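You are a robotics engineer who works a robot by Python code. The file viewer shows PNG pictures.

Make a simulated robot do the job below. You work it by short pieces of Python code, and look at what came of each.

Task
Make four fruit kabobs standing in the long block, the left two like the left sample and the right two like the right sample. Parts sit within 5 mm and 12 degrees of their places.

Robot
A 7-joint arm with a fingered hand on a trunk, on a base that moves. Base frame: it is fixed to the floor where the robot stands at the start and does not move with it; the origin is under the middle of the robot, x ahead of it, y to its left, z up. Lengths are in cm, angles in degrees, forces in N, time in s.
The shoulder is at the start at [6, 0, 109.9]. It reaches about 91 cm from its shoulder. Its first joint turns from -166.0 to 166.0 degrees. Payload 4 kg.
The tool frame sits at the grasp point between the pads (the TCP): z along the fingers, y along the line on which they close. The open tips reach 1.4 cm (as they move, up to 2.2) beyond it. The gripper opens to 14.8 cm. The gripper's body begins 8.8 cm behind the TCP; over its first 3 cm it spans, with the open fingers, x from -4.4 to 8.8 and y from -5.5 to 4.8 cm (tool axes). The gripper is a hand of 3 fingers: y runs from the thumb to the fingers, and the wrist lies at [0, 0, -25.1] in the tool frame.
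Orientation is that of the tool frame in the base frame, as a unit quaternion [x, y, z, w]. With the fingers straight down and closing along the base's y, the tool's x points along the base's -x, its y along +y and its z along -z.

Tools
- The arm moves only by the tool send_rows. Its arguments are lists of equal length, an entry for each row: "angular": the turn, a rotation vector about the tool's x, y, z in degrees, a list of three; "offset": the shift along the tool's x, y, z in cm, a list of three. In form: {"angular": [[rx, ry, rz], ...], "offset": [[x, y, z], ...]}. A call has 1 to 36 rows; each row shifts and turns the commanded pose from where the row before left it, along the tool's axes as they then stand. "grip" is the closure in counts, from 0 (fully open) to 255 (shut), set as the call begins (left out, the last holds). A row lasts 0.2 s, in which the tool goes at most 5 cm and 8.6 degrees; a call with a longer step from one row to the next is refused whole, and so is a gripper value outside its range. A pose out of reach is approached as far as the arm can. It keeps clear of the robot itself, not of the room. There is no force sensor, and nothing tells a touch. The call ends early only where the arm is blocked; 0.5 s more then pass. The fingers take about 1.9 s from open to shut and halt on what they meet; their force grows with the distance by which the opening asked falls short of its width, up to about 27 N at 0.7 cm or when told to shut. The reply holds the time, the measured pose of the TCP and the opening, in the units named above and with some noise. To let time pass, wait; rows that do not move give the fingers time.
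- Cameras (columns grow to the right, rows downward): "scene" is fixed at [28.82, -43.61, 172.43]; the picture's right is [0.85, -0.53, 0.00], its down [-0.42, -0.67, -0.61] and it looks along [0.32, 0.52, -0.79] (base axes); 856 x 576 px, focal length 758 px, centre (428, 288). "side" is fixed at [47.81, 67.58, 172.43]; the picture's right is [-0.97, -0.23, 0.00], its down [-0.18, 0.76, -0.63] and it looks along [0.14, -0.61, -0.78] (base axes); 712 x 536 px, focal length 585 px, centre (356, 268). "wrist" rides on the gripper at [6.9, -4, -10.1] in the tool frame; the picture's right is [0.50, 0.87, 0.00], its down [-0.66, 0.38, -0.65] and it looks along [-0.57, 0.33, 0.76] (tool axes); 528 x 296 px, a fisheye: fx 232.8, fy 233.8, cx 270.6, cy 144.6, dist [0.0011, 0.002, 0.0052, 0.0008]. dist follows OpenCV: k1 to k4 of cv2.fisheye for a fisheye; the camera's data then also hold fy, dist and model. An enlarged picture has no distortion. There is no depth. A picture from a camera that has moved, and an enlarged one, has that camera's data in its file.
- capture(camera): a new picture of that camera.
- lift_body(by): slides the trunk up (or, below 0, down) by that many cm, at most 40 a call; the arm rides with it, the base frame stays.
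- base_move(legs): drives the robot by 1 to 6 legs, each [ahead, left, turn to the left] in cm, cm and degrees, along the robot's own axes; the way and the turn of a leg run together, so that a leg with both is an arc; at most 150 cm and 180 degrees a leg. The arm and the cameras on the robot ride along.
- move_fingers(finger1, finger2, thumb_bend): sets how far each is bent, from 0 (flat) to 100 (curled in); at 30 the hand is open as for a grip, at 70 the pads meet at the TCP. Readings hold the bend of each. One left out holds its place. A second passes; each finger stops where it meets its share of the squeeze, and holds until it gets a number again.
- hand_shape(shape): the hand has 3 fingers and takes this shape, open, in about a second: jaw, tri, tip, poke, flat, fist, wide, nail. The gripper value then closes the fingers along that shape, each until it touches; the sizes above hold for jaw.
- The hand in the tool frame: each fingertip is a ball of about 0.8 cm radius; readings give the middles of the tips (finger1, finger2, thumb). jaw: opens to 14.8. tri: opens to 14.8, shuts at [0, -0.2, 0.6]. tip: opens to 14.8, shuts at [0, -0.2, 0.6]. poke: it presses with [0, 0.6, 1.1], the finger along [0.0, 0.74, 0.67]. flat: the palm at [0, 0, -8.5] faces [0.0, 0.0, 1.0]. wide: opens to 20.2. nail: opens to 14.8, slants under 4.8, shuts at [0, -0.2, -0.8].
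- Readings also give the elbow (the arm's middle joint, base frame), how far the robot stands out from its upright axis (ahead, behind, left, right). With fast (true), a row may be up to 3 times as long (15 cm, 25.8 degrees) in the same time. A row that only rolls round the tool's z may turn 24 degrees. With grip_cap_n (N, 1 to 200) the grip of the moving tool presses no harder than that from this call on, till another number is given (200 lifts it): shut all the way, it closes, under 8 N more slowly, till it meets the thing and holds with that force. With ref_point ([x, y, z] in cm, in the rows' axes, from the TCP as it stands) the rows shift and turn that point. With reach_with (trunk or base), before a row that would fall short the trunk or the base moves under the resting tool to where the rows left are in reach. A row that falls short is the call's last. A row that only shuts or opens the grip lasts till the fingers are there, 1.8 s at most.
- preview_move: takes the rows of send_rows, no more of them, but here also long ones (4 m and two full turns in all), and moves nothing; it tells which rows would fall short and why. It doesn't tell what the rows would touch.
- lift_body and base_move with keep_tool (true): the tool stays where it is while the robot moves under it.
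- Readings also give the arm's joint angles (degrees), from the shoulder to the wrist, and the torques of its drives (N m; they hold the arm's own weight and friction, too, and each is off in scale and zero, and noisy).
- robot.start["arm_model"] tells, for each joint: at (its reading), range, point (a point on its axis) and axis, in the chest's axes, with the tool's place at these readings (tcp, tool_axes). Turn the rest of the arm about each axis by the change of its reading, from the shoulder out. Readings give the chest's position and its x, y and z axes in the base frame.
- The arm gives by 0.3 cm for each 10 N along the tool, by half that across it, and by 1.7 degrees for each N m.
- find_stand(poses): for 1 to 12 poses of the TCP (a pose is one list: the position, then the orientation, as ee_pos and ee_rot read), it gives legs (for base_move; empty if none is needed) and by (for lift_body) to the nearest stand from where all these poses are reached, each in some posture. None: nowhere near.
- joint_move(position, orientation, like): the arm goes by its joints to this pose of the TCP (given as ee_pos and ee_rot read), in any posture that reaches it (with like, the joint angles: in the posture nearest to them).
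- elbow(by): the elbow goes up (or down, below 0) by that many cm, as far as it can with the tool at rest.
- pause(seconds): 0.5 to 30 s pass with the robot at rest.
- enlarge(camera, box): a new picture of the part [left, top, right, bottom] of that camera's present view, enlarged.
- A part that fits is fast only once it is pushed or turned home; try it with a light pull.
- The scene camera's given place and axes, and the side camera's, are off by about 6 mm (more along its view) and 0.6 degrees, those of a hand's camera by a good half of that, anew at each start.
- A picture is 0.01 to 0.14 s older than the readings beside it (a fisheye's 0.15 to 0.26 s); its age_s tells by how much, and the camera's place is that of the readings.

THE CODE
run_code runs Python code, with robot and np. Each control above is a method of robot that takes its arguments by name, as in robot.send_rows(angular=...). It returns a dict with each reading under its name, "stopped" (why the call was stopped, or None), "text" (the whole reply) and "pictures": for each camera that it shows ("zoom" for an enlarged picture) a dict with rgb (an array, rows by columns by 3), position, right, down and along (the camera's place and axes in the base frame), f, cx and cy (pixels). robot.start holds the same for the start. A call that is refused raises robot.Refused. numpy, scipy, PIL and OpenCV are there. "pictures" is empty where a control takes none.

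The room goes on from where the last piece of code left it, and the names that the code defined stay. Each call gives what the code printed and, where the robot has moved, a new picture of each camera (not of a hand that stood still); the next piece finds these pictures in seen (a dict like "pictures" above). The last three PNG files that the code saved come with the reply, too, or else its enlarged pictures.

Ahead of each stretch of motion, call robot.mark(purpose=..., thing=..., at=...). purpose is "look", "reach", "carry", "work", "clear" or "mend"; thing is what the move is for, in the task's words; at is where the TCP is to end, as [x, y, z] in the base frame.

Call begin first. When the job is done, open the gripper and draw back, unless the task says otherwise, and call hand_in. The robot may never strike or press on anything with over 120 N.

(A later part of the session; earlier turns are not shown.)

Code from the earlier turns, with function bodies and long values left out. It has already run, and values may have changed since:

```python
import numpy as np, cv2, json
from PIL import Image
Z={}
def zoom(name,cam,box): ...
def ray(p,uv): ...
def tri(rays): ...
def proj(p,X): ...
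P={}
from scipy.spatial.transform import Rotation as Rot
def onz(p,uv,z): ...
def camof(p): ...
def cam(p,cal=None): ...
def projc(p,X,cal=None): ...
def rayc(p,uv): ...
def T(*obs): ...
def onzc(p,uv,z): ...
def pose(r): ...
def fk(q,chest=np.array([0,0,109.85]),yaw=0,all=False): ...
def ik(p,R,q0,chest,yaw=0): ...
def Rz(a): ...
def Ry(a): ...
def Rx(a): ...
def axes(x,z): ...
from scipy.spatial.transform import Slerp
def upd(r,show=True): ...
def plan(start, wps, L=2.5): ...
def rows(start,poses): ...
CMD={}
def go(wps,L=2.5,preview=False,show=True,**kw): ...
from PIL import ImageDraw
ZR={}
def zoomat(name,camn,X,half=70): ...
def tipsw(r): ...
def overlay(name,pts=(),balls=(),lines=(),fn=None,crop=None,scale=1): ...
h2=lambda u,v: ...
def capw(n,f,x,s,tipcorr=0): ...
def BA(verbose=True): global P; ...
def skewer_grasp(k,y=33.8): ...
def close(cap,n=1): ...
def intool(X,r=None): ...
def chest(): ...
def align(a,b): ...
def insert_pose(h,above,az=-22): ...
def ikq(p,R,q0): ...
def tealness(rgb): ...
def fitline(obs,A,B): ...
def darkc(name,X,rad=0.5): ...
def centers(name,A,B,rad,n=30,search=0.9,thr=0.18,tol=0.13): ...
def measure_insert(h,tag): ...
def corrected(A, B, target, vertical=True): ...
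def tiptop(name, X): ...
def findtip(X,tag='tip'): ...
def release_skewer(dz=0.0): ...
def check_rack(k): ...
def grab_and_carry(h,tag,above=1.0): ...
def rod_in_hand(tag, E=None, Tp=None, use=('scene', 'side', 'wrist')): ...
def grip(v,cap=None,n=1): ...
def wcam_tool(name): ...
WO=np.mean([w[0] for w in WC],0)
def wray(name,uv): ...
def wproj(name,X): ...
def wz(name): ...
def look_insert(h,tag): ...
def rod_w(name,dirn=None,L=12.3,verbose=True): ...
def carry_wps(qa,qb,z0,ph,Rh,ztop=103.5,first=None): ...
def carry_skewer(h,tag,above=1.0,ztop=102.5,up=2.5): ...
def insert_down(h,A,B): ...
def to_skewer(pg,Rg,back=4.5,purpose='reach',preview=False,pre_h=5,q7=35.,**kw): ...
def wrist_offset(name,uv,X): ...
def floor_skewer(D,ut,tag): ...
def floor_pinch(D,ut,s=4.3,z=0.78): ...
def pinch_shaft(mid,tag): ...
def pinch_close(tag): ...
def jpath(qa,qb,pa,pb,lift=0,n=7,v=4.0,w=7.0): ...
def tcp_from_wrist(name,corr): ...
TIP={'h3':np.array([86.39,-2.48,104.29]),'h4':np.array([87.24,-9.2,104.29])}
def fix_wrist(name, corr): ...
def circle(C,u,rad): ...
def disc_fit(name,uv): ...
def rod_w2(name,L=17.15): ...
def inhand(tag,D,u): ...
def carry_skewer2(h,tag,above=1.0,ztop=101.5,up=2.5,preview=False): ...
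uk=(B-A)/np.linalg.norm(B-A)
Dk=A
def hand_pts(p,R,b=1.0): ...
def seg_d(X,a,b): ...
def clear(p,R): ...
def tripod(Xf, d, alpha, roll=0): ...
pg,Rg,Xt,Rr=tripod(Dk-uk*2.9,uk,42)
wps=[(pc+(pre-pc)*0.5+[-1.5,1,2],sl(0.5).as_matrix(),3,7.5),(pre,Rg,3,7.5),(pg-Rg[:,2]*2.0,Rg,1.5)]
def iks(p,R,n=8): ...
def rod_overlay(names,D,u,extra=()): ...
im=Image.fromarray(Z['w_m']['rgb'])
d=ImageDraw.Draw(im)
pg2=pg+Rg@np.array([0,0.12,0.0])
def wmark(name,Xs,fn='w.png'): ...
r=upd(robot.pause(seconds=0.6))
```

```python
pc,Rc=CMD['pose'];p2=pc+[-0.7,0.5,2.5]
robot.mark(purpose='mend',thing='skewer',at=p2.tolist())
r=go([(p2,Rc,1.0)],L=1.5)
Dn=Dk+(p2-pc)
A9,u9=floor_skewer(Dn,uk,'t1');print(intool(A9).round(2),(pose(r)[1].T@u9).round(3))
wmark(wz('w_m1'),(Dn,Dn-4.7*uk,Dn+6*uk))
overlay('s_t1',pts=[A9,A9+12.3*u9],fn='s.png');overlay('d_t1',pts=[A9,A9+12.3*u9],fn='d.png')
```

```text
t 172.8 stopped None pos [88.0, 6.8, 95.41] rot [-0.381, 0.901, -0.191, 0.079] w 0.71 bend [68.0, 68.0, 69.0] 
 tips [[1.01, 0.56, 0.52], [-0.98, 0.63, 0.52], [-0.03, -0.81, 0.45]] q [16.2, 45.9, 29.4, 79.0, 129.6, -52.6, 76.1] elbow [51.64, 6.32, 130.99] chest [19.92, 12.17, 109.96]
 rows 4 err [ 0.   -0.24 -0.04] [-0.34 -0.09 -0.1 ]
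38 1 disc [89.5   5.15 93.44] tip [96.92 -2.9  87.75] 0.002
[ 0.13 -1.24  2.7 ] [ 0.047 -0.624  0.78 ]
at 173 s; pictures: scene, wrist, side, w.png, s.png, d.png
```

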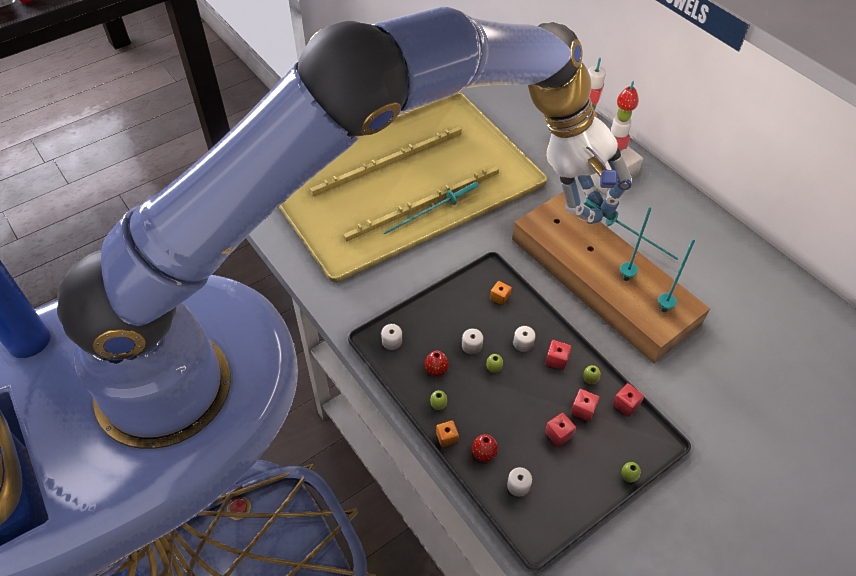

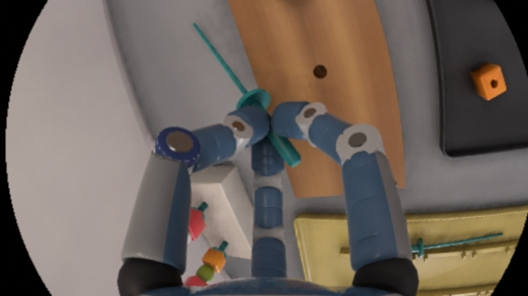

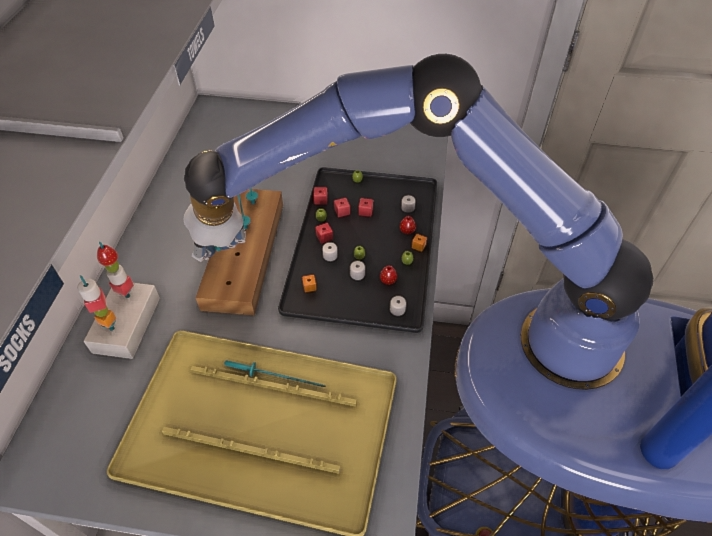

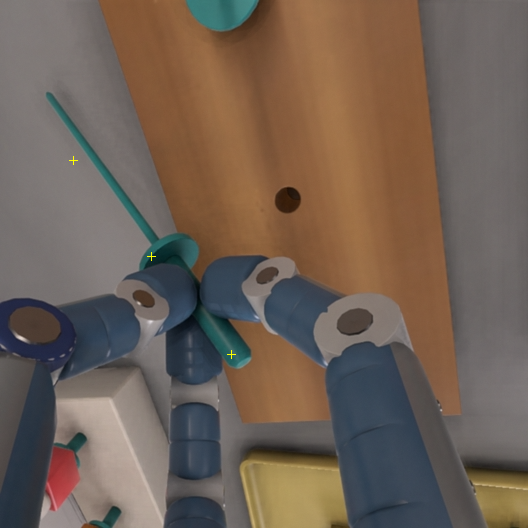

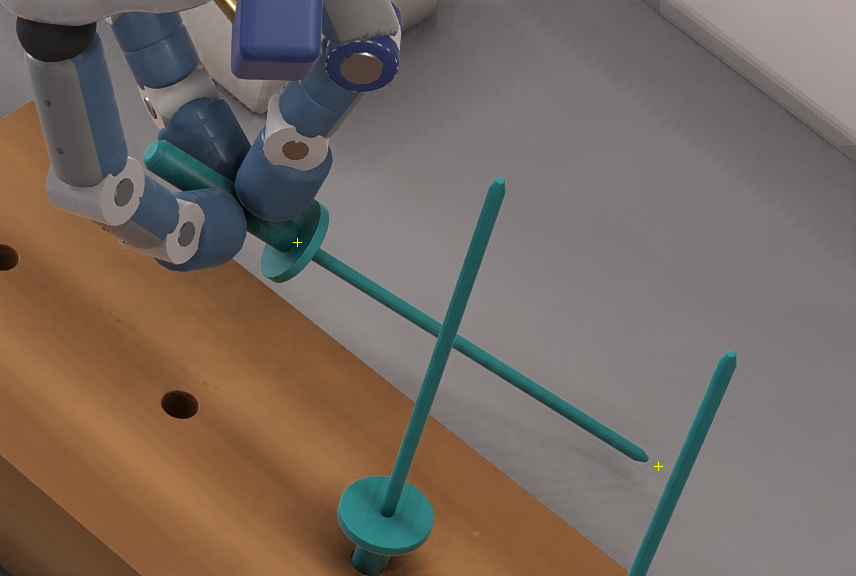

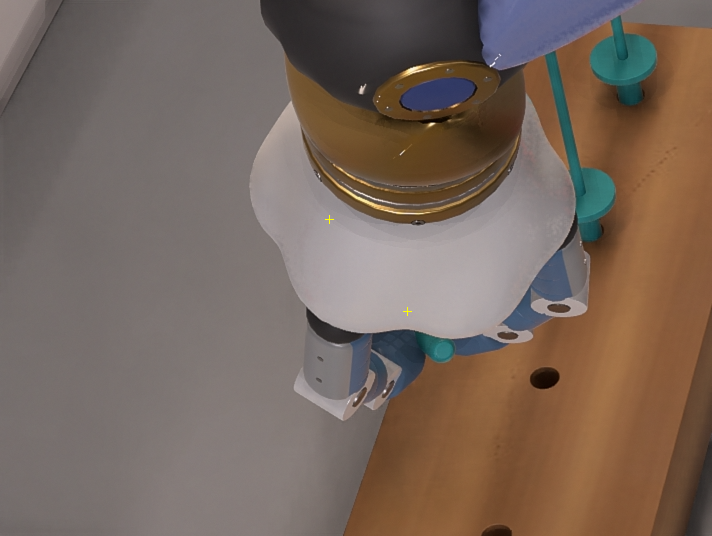

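```python
def wT(wname,wuv,name,uv,usecmd=False):
    p,R=CMD['pose'] if usecmd else pose(ZR[wname])
    X,e=tri([(p+R@WO,R@wray(wname,np.array(uv if False else wuv,float))),rayc(Z[name],uv)]);return X,R.T@(X-p),np.round(e,2)
t_=wT('w_m1',(48,94),'s_t1',(647,460));e_=wT('w_m1',(240,360),'s_t1',(153,153));print(t_,e_)
dt=t_[1]-e_[1];print(np.linalg.norm(dt));dt/=np.linalg.norm(dt);print(dt,np.degrees(np.arccos(dt[2])))
```

```text
(array([97.25300898, -2.22827083, 87.07134618]), array([-3.86555583e-03, -8.44980391e+00,  1.28554189e+01]), array([0.09, 0.09])) (array([86.39662577,  8.04454562, 95.93767765]), array([ 0.2270957 ,  1.63159132, -1.29787663]), array([0.02, 0.02]))
17.378252160235633
[-0.01329025 -0.5801156   0.81442572] 35.46938189526793
at 173 s; pictures: none, as the robot has not moved
```

```python
eT=e_[1].copy();eT[0]=0.08;dT_=dt.copy();DT=eT+4.85*dT_;print(DT)
def lay_pose(Dl,dl,elev):
    a=np.radians(elev);h=np.array([dl[0],dl[1],0.]);h/=np.linalg.norm(h);n=np.array([0,0,1.])
    z=np.cos(a)*h-np.sin(a)*n;y=-np.sin(a)*h-np.cos(a)*n;R=np.stack([np.cross(y,z),y,z],1)
    return Dl-R@DT,R
Dl=np.array([61.15,31.3,87.5]);pl,Rl=lay_pose(Dl,np.array([0,-1.,0]),39)
pc,Rc=CMD['pose'];sl=Slerp([0,1],Rot.from_matrix([Rc,Rl]))
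wps=[(pc+[-2,4,4],sl(0.15).as_matrix(),3,6),(np.array([74,25,98.5]),sl(0.7).as_matrix(),4,6),(pl+[0,0,4.2],Rl,4,6)]
poses=go(wps,preview=True)
for p,R in poses:
    e,t=p+R@eT,p+R@(eT+17.3*dT_);X=e+np.linspace(0,1,30)[:,None]*(t-e)
    print(p.round(1),t.round(1),(p-25.1*R[:,2]).round(1),seg_d(X,P['h3'],np.array(TIP['h3'])).min().round(1),{k:float(v) for k,v in clear(p,R).items()})
X,rr=hand_pts(pl,Rl,0.6);print(np.c_[X,X[:,2]-rr][:15].round(1))
```

```text
[ 0.01554231 -1.18196935  2.65208812]
14 rows: every row is in reach
fingertips at the last pose, as now bent (base frame): [[60.2, 34.0, 91.7], [62.2, 34.0, 91.7], [61.2, 33.1, 92.8]]
[87.8  7.4 95.9] [97.  -1.5 87.6] [ 80.6  14.7 118.8] 8.0 {'h3': 5.2, 'h4': 11.1, 'smp': 10.9, 'z': 93.9}
[87.2  8.6 97. ] [96.2 -0.9 88.9] [ 80.1  16.5 119.7] 8.2 {'h3': 7.3, 'h4': 13.0, 'smp': 10.9, 'z': 95.0}
[86.1 10.5 98.4] [94.6  0.3 90.8] [ 79.1  19.6 120.7] 8.0 {'h3': 9.8, 'h4': 16.4, 'smp': 11.5, 'z': 96.3}
[84.3 12.9 99.1] [92.2  1.8 92.2] [ 77.7  23.4 121. ] 7.2 {'h3': 12.1, 'h4': 18.9, 'smp': 12.8, 'z': 97.1}
[82.1 15.6 99.1] [89.1  3.6 92.9] [ 75.9  27.7 120.3] 6.6 {'h3': 15.1, 'h4': 21.9, 'smp': 14.2, 'z': 97.0}
[79.7 18.4 98.9] [85.8  5.5 93.4] [ 74.2  32.  119.3] 8.0 {'h3': 18.5, 'h4': 25.2, 'smp': 15.9, 'z': 96.8}
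[77.3 21.2 98.8] [82.3  7.5 94. ] [ 72.6  36.2 118.3] 10.8 {'h3': 22.0, 'h4': 28.6, 'smp': 18.0, 'z': 96.6}
[74.8 23.9 98.4] [78.8  9.6 94.4] [ 71.   40.1 117.1] 14.3 {'h3': 25.6, 'h4': 32.1, 'smp': 20.5, 'z': 96.2}
[72.1 26.3 97.5] [75.2 11.7 94.1] [ 69.2  43.5 115.5] 18.1 {'h3': 29.0, 'h4': 35.5, 'smp': 23.3, 'z': 95.3}
[69.2 28.4 96.2] [71.5 13.6 93.4] [ 67.   46.4 113.7] 21.9 {'h3': 32.5, 'h4': 38.8, 'smp': 26.4, 'z': 94.0}
[66.2 30.5 94.8] [67.7 15.5 92.5] [ 64.8  49.1 111.7] 25.9 {'h3': 35.9, 'h4': 42.1, 'smp': 29.5, 'z': 92.7}
[63.5 32.5 93.5] [64.3 17.3 91.6] [ 62.8  51.6 109.8] 29.7 {'h3': 39.1, 'h4': 45.2, 'smp': 32.5, 'z': 91.4}
[61.8 33.7 92.7] [62.1 18.4 91.1] [ 61.6  53.1 108.7] 32.1 {'h3': 41.1, 'h4': 47.2, 'smp': 34.3, 'z': 90.6}
[61.2 34.1 92.5] [61.3 18.9 90.9] [ 61.2  53.6 108.2] 32.9 {'h3': 41.8, 'h4': 47.9, 'smp': 35.0, 'z': 90.3}
[[60.1 34.  87.4 86.4]
 [59.6 34.5 87.4 86.4]
 [59.1 35.  87.4 86.4]
 [58.6 35.4 87.4 86.4]
 [58.1 35.9 87.5 86.5]
 [58.1 35.9 87.5 86.5]
 [57.7 36.6 87.8 86.8]
 [57.4 37.4 88.1 87.1]
 [57.  38.1 88.4 87.4]
 [56.6 38.9 88.7 87.7]
 [56.6 38.9 88.7 87.7]
 [56.9 39.7 89.6 88.6]
 [57.2 40.6 90.6 89.6]
 [57.5 41.5 91.5 90.5]
 [57.8 42.3 92.4 91.4]]
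at 173 s; pictures: scene, wrist, side
```

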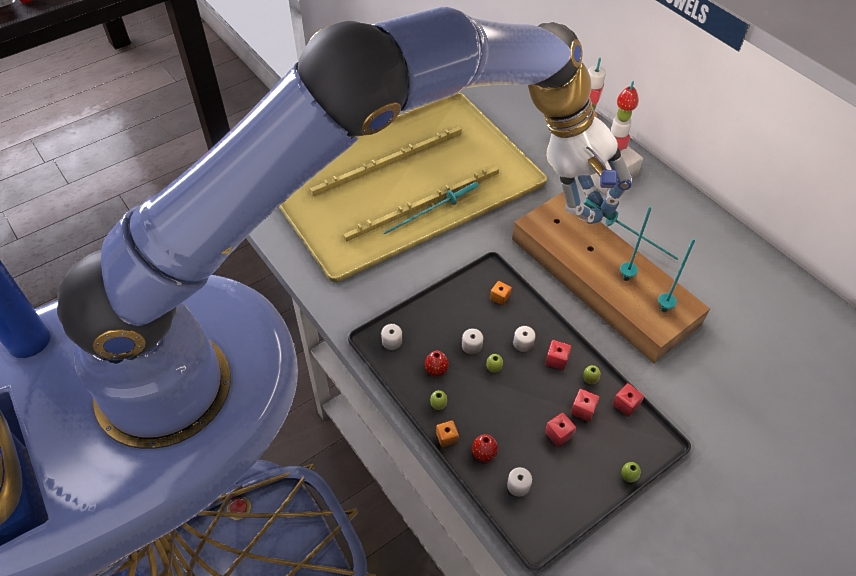

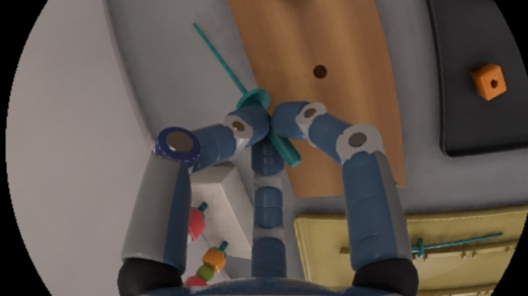

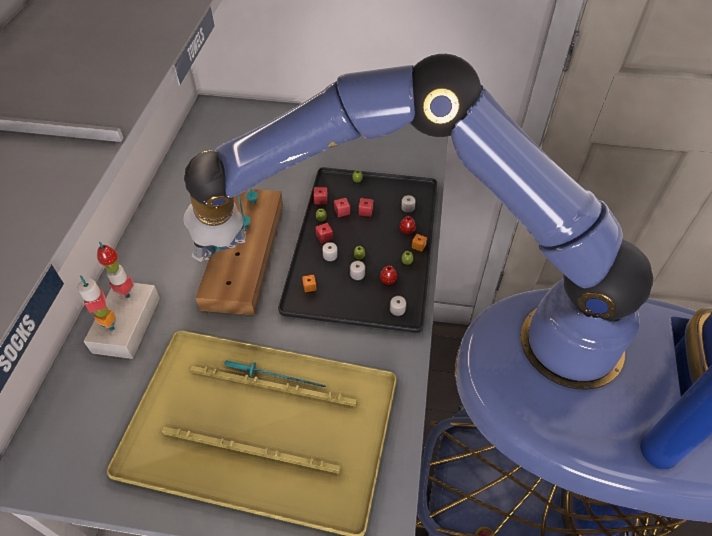

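```python
Dl=np.array([61.15,30.3,87.5]);pl,Rl=lay_pose(Dl,np.array([0,-1.,0]),42)
sl=Slerp([0,1],Rot.from_matrix([Rc,Rl]))
wps=[(pc+[-1.5,4,6],sl(0.15).as_matrix(),3,6),(np.array([74,25,101.5]),sl(0.7).as_matrix(),4,6),(pl+[0,0,6],Rl,4,6)]
robot.mark(purpose='mend',thing='skewer',at=pl.tolist())
r=go(wps)
p,R=pose(r);Dn=p+R@DT;un=R@dT_
A9,u9=floor_skewer(Dn,un,'t2');print(intool(A9).round(2),(R.T@u9).round(3))
wz('w_m2');Image.fromarray(Z['w_m2']['rgb']).save('w.png')
overlay('s_t2',pts=[A9,A9+12.3*u9],fn='s.png');overlay('d_t2',pts=[A9,A9+12.3*u9],fn='d.png')
```

```text
t 176.1 stopped None pos [61.15, 32.91, 94.22] rot [-0.001, 0.913, -0.408, 0.002] w 0.83 bend [69.0, 69.0, 69.0] 
 tips [[0.96, 0.52, 0.46], [-0.96, 0.47, 0.46], [0.03, -0.87, 0.46]] q [-33.7, 48.2, 21.6, 87.2, 138.6, -93.2, 159.9] elbow [47.98, 28.45, 129.91] chest [19.92, 12.21, 109.96]
 rows 14 err [-0.02 -0.15 -0.18] [-0.16 -0.16  0.2 ]
41 0 disc [61.22 30.14 93.4 ] tip [61.01 17.93 91.85] 0.003
[-0.06 -1.23  2.61] [ 0.021 -0.568  0.822]
at 176 s; pictures: scene, wrist, side, w.png, s.png, d.png
```

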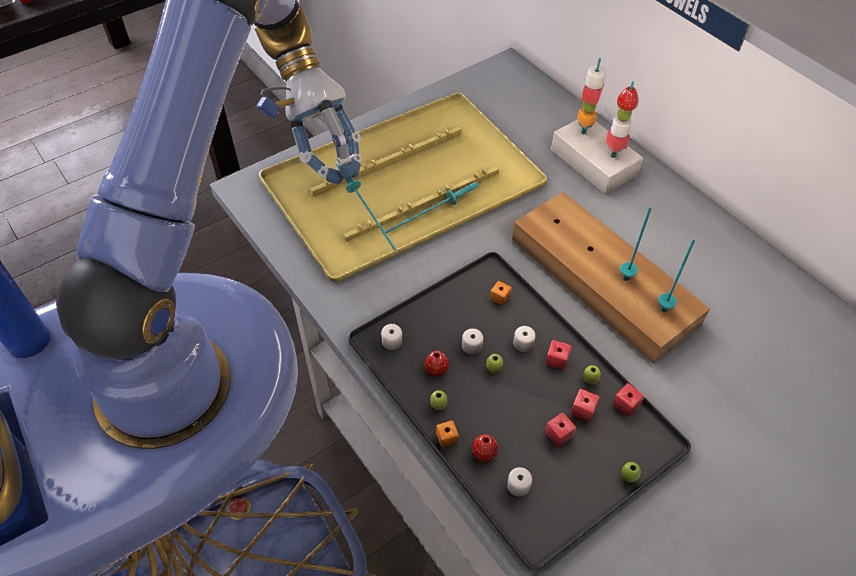

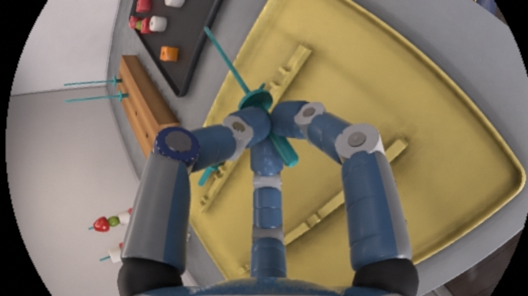

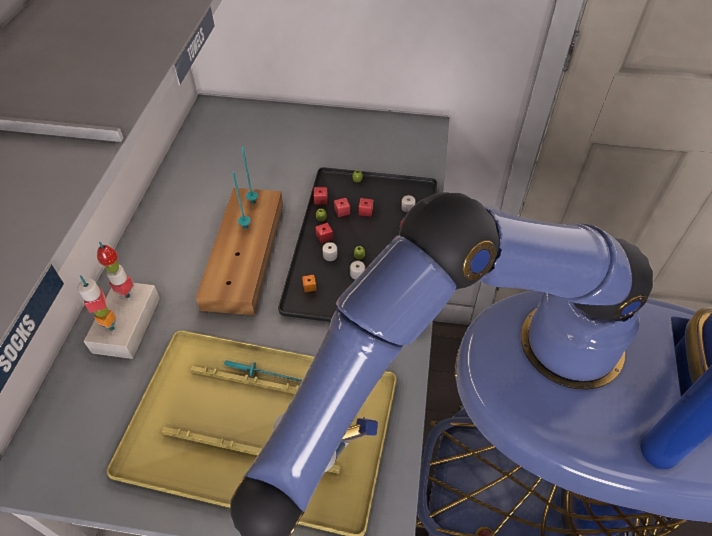

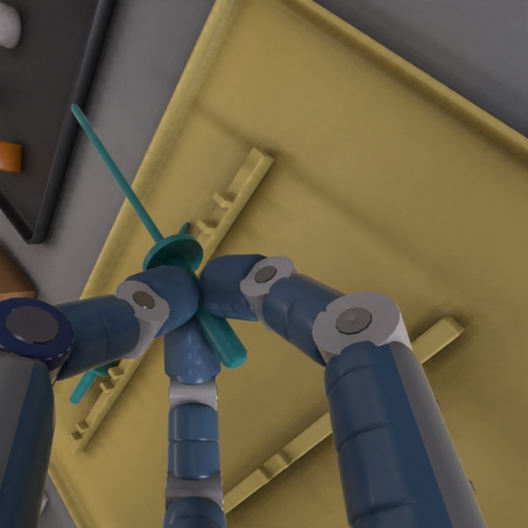

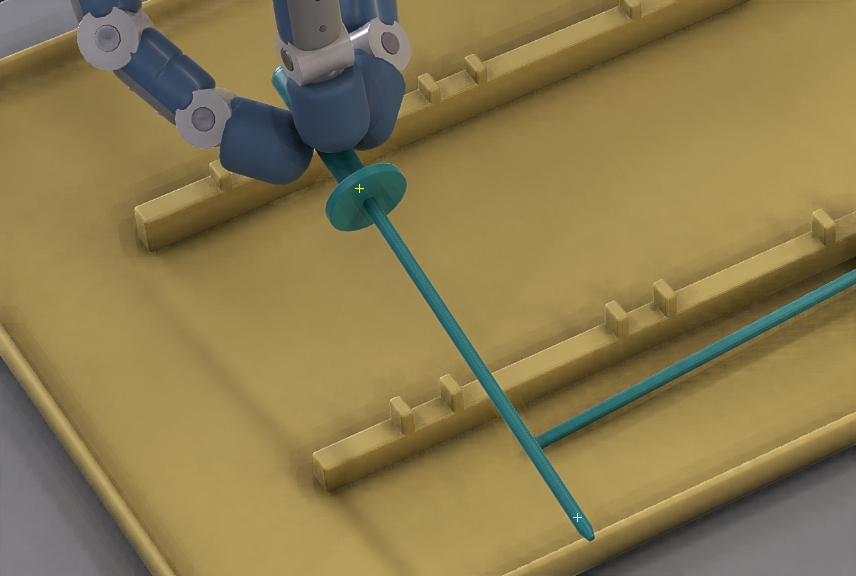

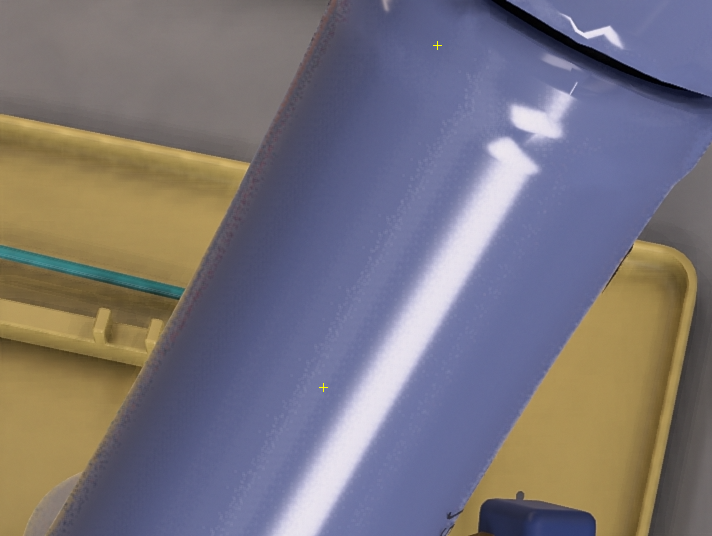

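```python
t_=wT('w_m2',(74,106),'s_t2',(592,539));d_=wT('w_m2',(173,257),'s_t2',(366,197));print(t_,d_)
dt=t_[1]-d_[1];print(np.linalg.norm(dt));dt/=np.linalg.norm(dt);print(dt,np.degrees(np.arccos(dt[2])))
print('prongs',wT('w_m2',(217,197),'s_t2',(400,403)),wT('w_m2',(200,224),'s_t2',(449,381)))
print('rail end',wT('w_m2',(255,150),'s_t2',(324,465)))
```

```text
(array([61.36449304, 18.02748415, 90.55473419]), array([-0.15263481, -7.19734648, 13.53308409]), array([0.12, 0.12])) (array([61.21194915, 30.08829837, 92.91987995]), array([-0.04850445, -0.91375199,  2.96965563]), array([0.18, 0.18]))
12.291477688051772
[-0.00847175 -0.51121555  0.85941078] 30.749510162123837
prongs (array([60.23687239, 27.0280283 , 88.0218195 ]), array([0.95103494, 0.69395925, 8.51250772]), array([0.17, 0.17])) (array([61.82540661, 27.02685758, 88.03971574]), array([-0.63753011,  0.67953771,  8.50853901]), array([0.15, 0.15]))
rail end (array([57.67842791, 26.85260786, 87.12742321]), array([3.51259682, 1.24374628, 9.22839187]), array([0.15, 0.15]))
at 176 s; pictures: none, as the robot has not moved
```

```python
pc,Rc=CMD['pose'];p2=pc+[-0.17,0.25,-5.55]
r=go([(p2+[0,0,2.5],Rc,1.6),(p2,Rc,0.8)],L=1.5);print(r['joint torques'])
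zoomat('s_t3','scene',np.array([61.2,26,87.5]),70);wz('w_m3')
Image.fromarray(Z['w_m3']['rgb']).save('w.png');overlay('s_t3',pts=[np.array([61.1,30.35,87.5]),np.array([61.1,18.05,87.6])],fn='s.png')
```

```text
t 177.8 stopped None pos [60.95, 33.31, 88.75] rot [-0.002, 0.913, -0.408, 0.001] w 0.86 bend [69.0, 69.0, 68.0] 
 tips [[0.96, 0.52, 0.46], [-0.96, 0.47, 0.46], [0.03, -0.87, 0.46]] q [-34.3, 54.7, 21.6, 86.0, 136.7, -89.7, 163.5] elbow [49.27, 30.05, 126.61] chest [19.94, 12.19, 109.8]
 rows 7 err [-0.05 -0.   -0.1 ] [-0.16 -0.01  0.26]
[0.11, -16.56, 1.1, -3.83, -0.23, -0.6, -0.05]
at 178 s; pictures: scene, wrist, side, w.png, s.png
```

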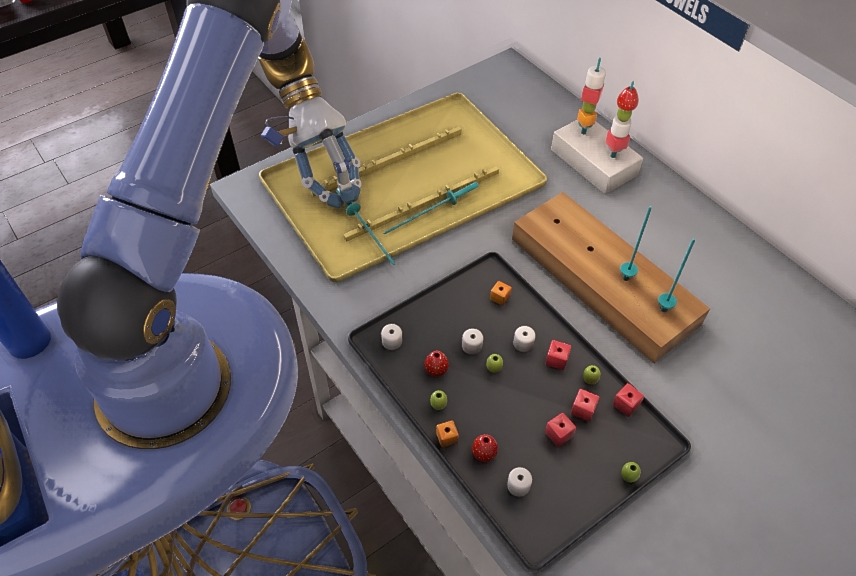

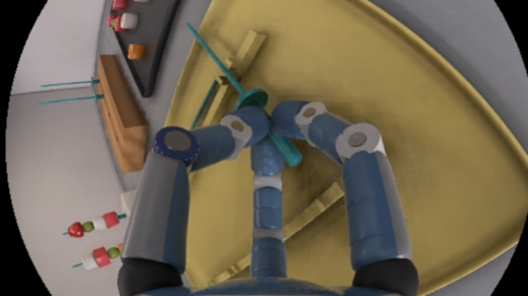

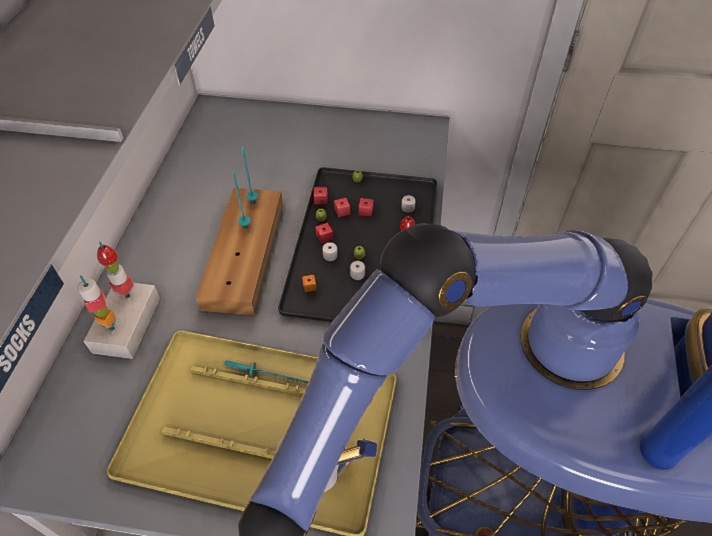

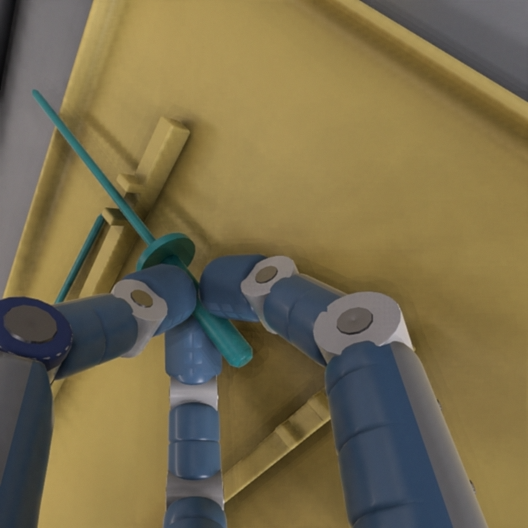

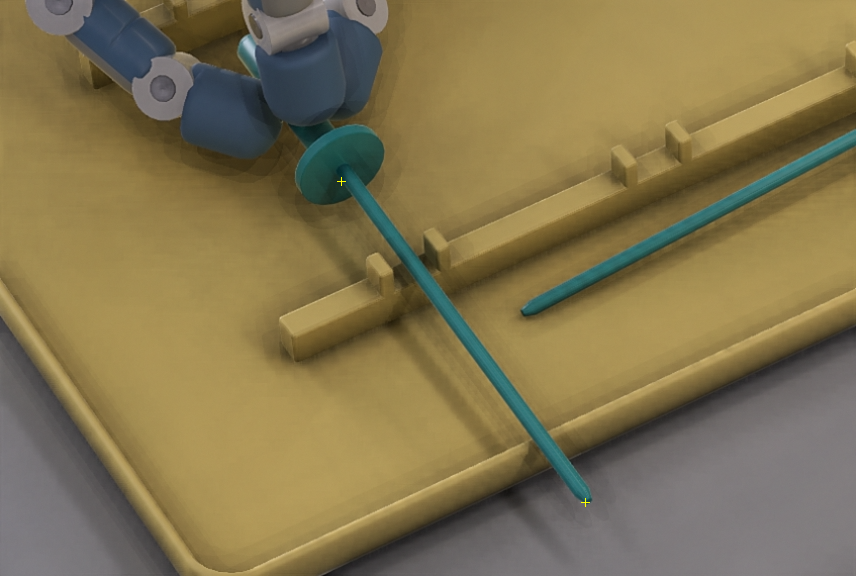

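```python
pc,Rc=CMD['pose'];p2=pc+[0,0,-0.4]
r=go([(p2,Rc,0.5)],L=1.0)
robot.mark(purpose='clear',thing='skewer',at=(p2+[0,0,4]).tolist())
r=grip(214)
zoomat('s_t3','scene',np.array([61.2,26,87.5]),70);wz('w_m3')
Image.fromarray(Z['w_m3']['rgb']).save('w.png');overlay('s_t3',pts=[np.array([61.1,30.35,87.5]),np.array([61.1,18.05,87.6])],fn='s.png')
Dl=np.array([61.1,30.35,87.5]);dl=np.array([0,-1.,0.01])
pg,Rg,_,_=tripod(Dl-dl*1.55,-dl/np.linalg.norm(dl),43)
pc,Rc=CMD['pose'];pb=pc+[0,0.3,3.5];pre=pg+[0,0,3.5]
qa,_=ikq(pb,Rc,np.array(r['joint angles']));qb,e=ikq(pre,Rg,np.array([-4,36,0,128,79,48,23.]));print(qa.round(),qb.round())
wps=[(pb,Rc,1.6)]+jpath(qa,qb,pb,pre,lift=4,n=7,v=4,w=7.8)+[(pre,Rg,3,7.8)]
poses=go(wps,preview=True)
for p,R in poses[::2]: print(p.round(1),(p-25.1*R[:,2]).round(1),clear(p,R)['z'])
```

```text
t 178.5 stopped None pos [60.93, 33.19, 88.47] rot [-0.002, 0.913, -0.408, 0.001] w 0.86 bend [69.0, 69.0, 68.0] 
 tips [[0.96, 0.52, 0.46], [-0.96, 0.47, 0.46], [0.03, -0.87, 0.46]] q [-34.3, 55.1, 21.5, 86.1, 136.6, -89.3, 163.7] elbow [49.72, 29.99, 126.23] chest [19.94, 12.2, 109.8]
 rows 2 err [-0.07 -0.12  0.02] [-0.16 -0.01  0.26]
t 180.0 stopped None pos [60.93, 33.19, 88.48] rot [-0.002, 0.913, -0.408, 0.001] w 2.4 bend [64.0, 64.0, 63.0] 
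 tips [[1.66, 1.0, 0.58], [-1.66, 0.94, 0.59], [-0.02, -1.99, 0.53]] q [-34.3, 55.0, 21.5, 86.2, 136.7, -89.3, 163.7] elbow [49.67, 29.62, 126.48] chest [19.93, 12.19, 109.8]
[-48.  49.   0.  86. 150. -85. 152.] [ -3.  29.  -0. 129.  72.  49.  30.]
29 rows: every row is in reach
fingertips at the last pose, as now bent (base frame): [[62.8, 31.5, 90.5], [59.4, 31.5, 90.5], [61.1, 33.5, 92.7]]
[61.  33.3 88.8] [ 61.   52.  105.6] 86.6
[61.  33.5 91. ] [ 60.8  52.1 107.9] 88.9
[61.  33.5 92.8] [ 58.2  50.8 110.8] 90.6
[61.  33.3 93.8] [ 54.9  48.2 113.1] 91.6
[61.  33.2 94.6] [ 52.2  45.2 114.8] 92.5
[61.  33.  95.2] [ 50.1  42.  116. ] 93.1
[61.  32.9 95.6] [ 48.8  38.5 116.7] 93.4
[61.  32.8 95.7] [ 48.2  34.9 117.1] 93.6
[61.1 32.6 95.6] [ 48.3  31.2 117.1] 93.5
[61.1 32.5 95.2] [ 49.2  27.5 116.8] 93.1
[61.1 32.4 94.7] [ 50.9  23.8 116. ] 92.6
[61.1 32.2 93.9] [ 53.3  20.3 114.6] 91.8
[61.1 32.1 93. ] [ 56.3  17.2 112.6] 90.9
[61.1 31.9 92. ] [ 59.6  14.5 110. ] 89.9
[61.1 31.9 91.6] [ 61.1  13.7 108.9] 89.5
at 180 s; pictures: scene, wrist, side, w.png, s.png
```

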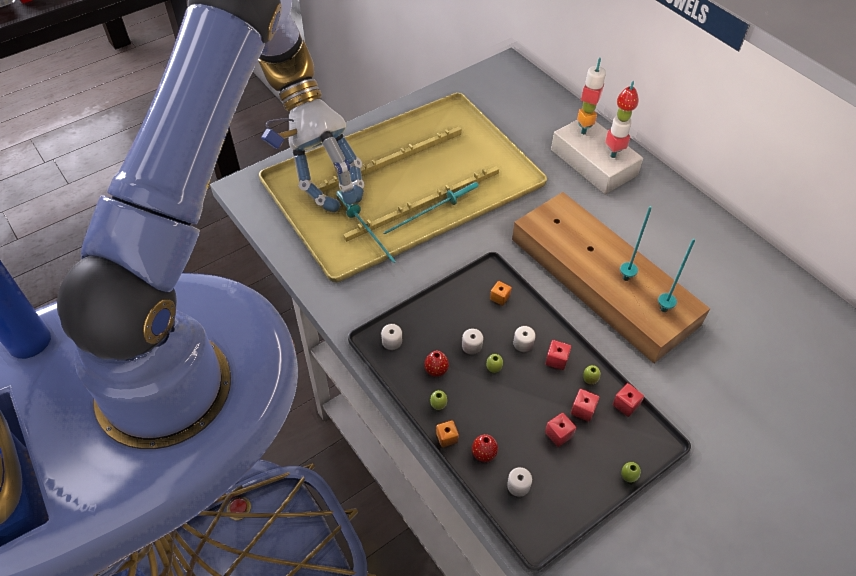

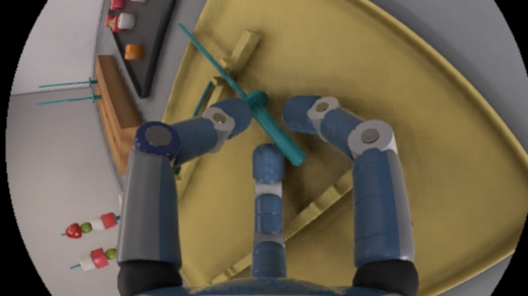

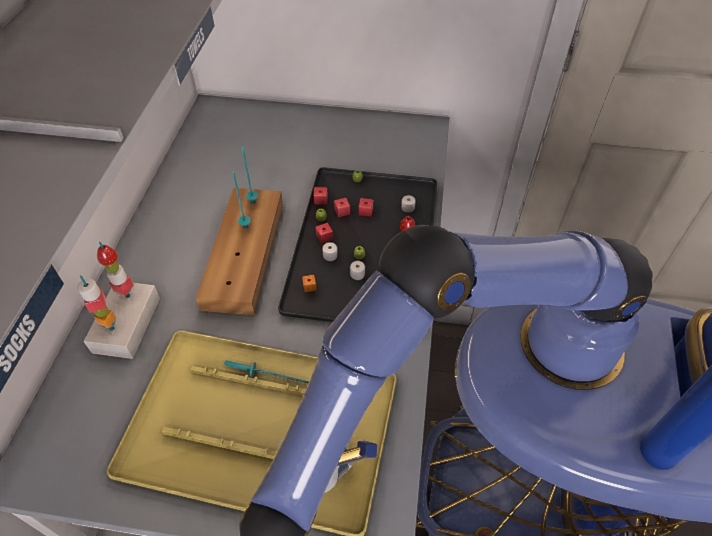

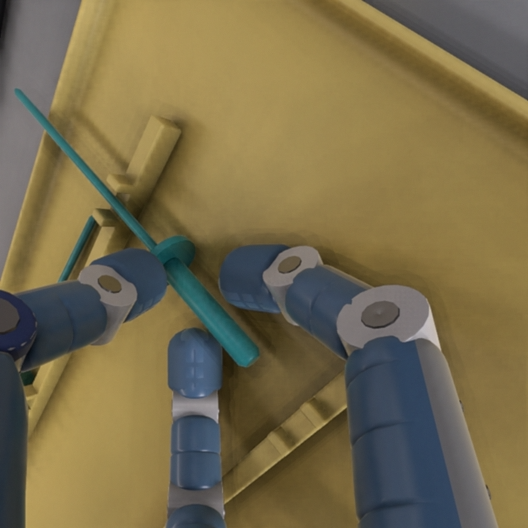

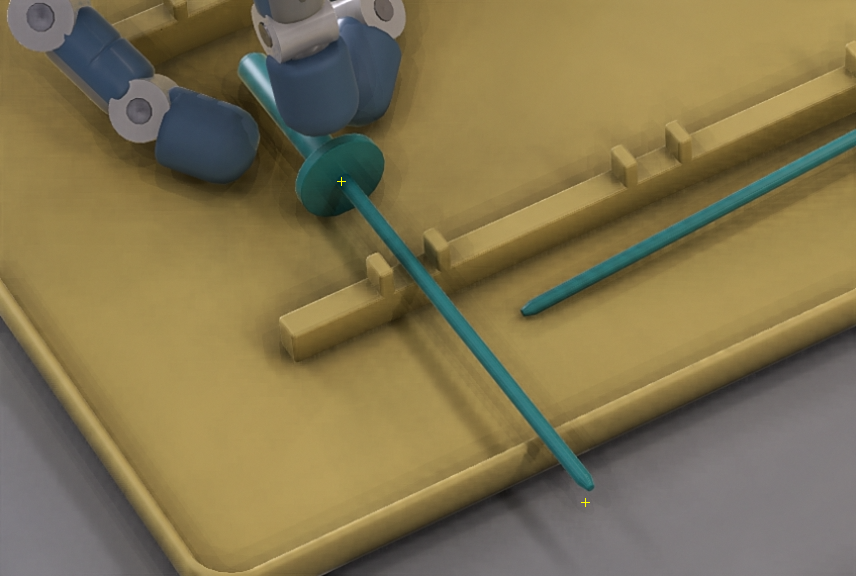

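```python
robot.mark(purpose='reach',thing='skewer',at=pg.tolist())
r=go(wps,grip=218)
zoomat('s_t4','scene',np.array([61.2,26,87.5]),70);zoomat('d_t4','side',np.array([61.2,28,87.5]),55)
wmark(wz('w_m4'),(Dl,Dl-4.8*dl))
for s in'sd': overlay(s+'_t4',pts=[Dl,Dl-4.8*dl,Dl+12.3*dl],fn=s+'.png')
```

```text
t 186.2 stopped None pos [61.15, 31.82, 91.45] rot [0.919, 0.002, 0.002, -0.394] w 2.03 bend [64.0, 64.0, 64.0] 
 tips [[1.57, 0.88, 0.58], [-1.58, 0.86, 0.5], [0.04, -1.87, 0.59]] q [47.8, 49.3, 60.3, 128.5, 14.5, 21.4, 77.0] elbow [46.29, -5.38, 130.35] chest [19.94, 12.19, 109.81]
 rows 29 err [ 0.05 -0.07 -0.14] [-0.01 -0.3   0.12]
at 186 s; pictures: scene, wrist, side, w.png, s.png, d.png
```

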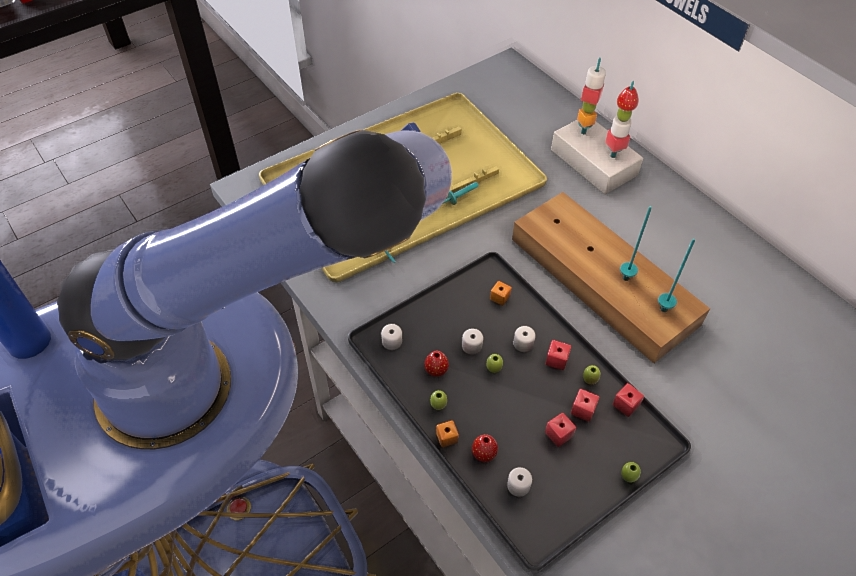

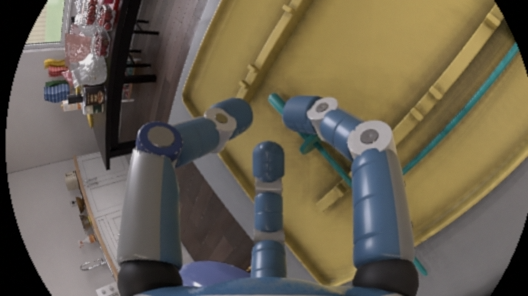

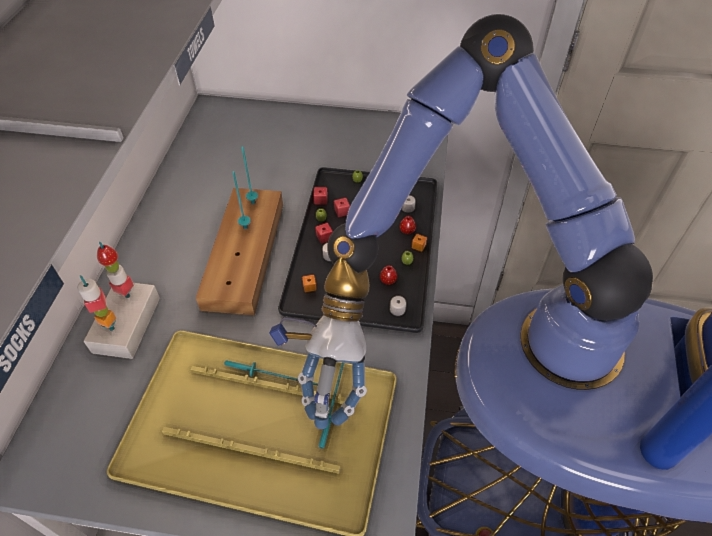

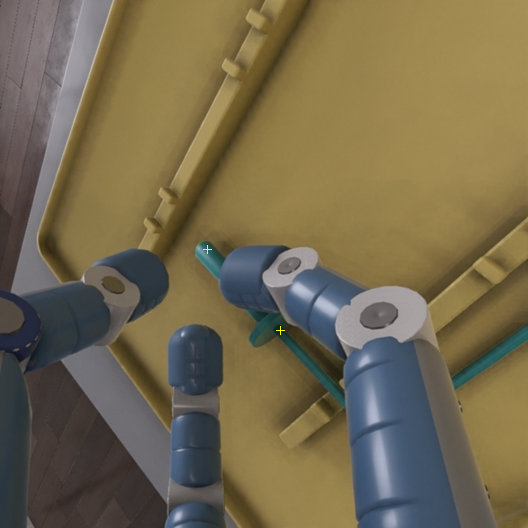

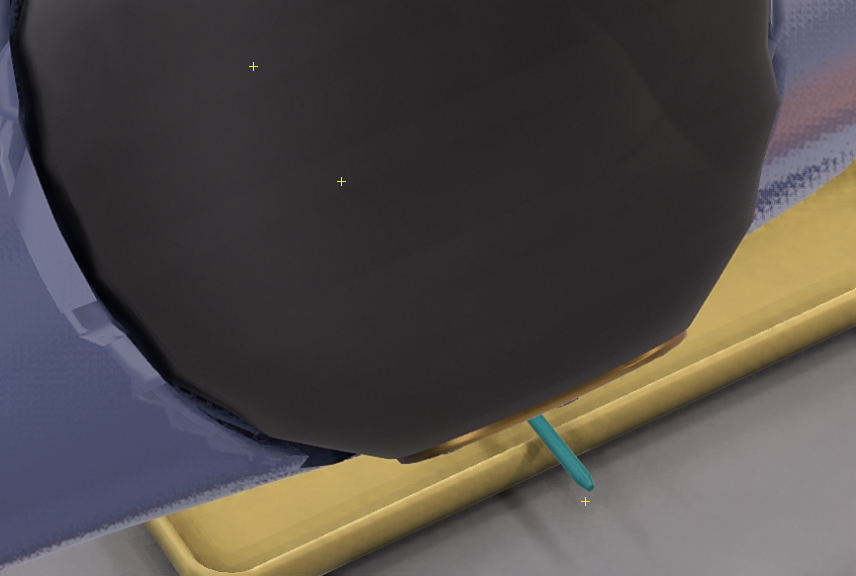

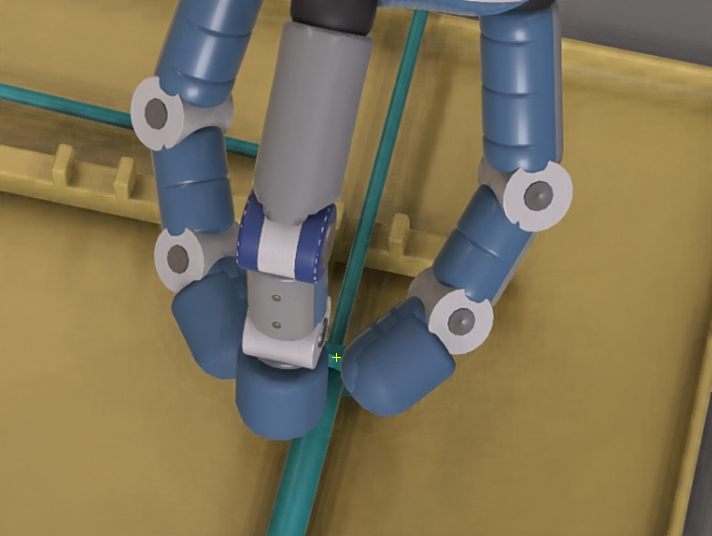

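```python
zoomat('d_t4','side',np.array([61.2,27,87.5]),75)
e_=T(('s_t3',(250,64)),('d_t4',(0,0))) if False else None
obs=[]
for n in('s_t3','d_t4'):
    o=centers(n,Dl+dl*1.5,Dl+dl*11.5,0.195,n=40,thr=0.12,tol=0.07,search=1.0)+centers(n,Dl-dl*4.4,Dl-dl*0.8,0.405,n=20,thr=0.12,tol=0.07,search=1.0);obs+=o;print(len(o))
A,B,sd=fitline(obs,Dl,Dl+dl*12.3);print(A,B,sd)
print('tip',onzc(Z['s_t3'],(590,488),87.9) if True else '')
for s,n in(('s','s_t3'),('d','d_t4')): overlay(n,pts=[A,A-4.9*(B-A)/12.3,B],fn=s+'.png')
```

```text
41
44
[61.25977329 30.34809111 87.30911087] [61.43860642 18.04991176 87.61417559] 0.003060255856513124
tip [61.30135204 18.1628397  87.9       ]
at 186 s; pictures: s.png, d.png
```

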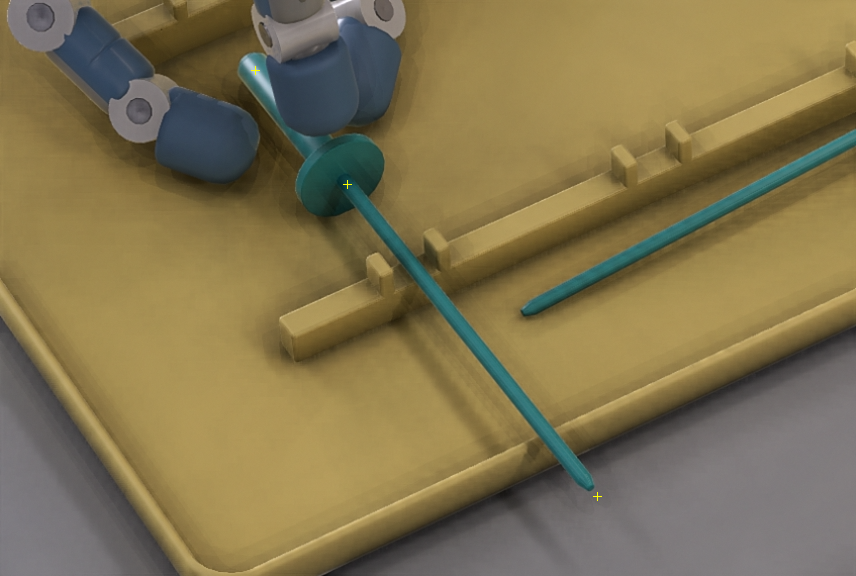

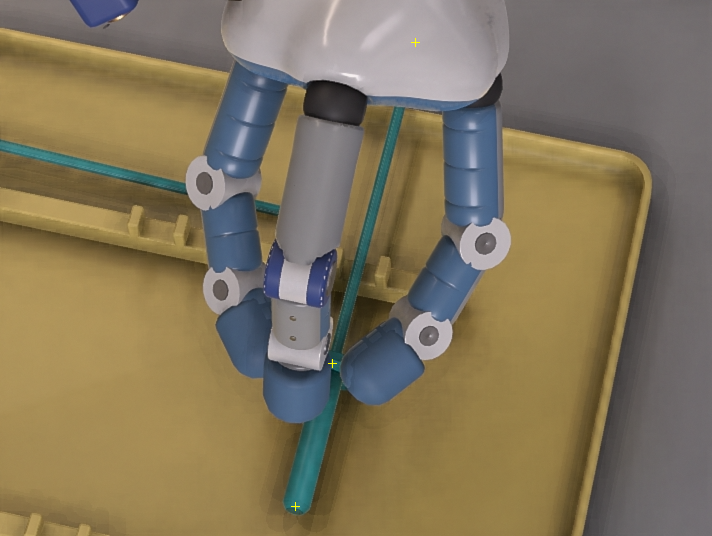

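```python
Dl=np.array([61.18,30.5,87.5]);dl=np.array([0.01,-1,0.028]);dl/=np.linalg.norm(dl)
pg,Rg,_,_=tripod(Dl-dl*1.6,-dl,43);pg=pg+[-0.05,0,0.25];print(pg)
r=go([(pg+[0,0.1,1.2],Rg,1.4),(pg,Rg,0.6)],L=1.4,grip=224);print(r['joint torques'])
wz('w_m5');im=Image.fromarray(Z['w_m5']['rgb']);d=ImageDraw.Draw(im);d.line([100,172,300,434],fill='yellow');im.save('w.png')
zoomat('d_t5','side',np.array([61.2,30,88]),40);Image.fromarray(Z['d_t5']['rgb']).save('d.png')
```

```text
[61.11401267 32.09873346 88.31110394]
t 187.5 stopped None pos [61.12, 32.04, 88.29] rot [0.922, 0.005, 0.0, -0.387] w 1.81 bend [65.0, 65.0, 65.0] 
 tips [[1.46, 0.83, 0.67], [-1.53, 0.82, 0.61], [0.01, -1.75, 0.65]] q [44.0, 53.0, 56.1, 127.7, 13.0, 18.1, 75.4] elbow [48.25, -5.4, 128.54] chest [19.94, 12.18, 109.81]
 rows 5 err [ 0.01 -0.06 -0.02] [ 0.14 -0.22 -0.04]
[0.42, -11.23, 3.71, -1.74, 0.18, 0.13, -0.05]
at 187 s; pictures: scene, wrist, side, w.png, d.png
```

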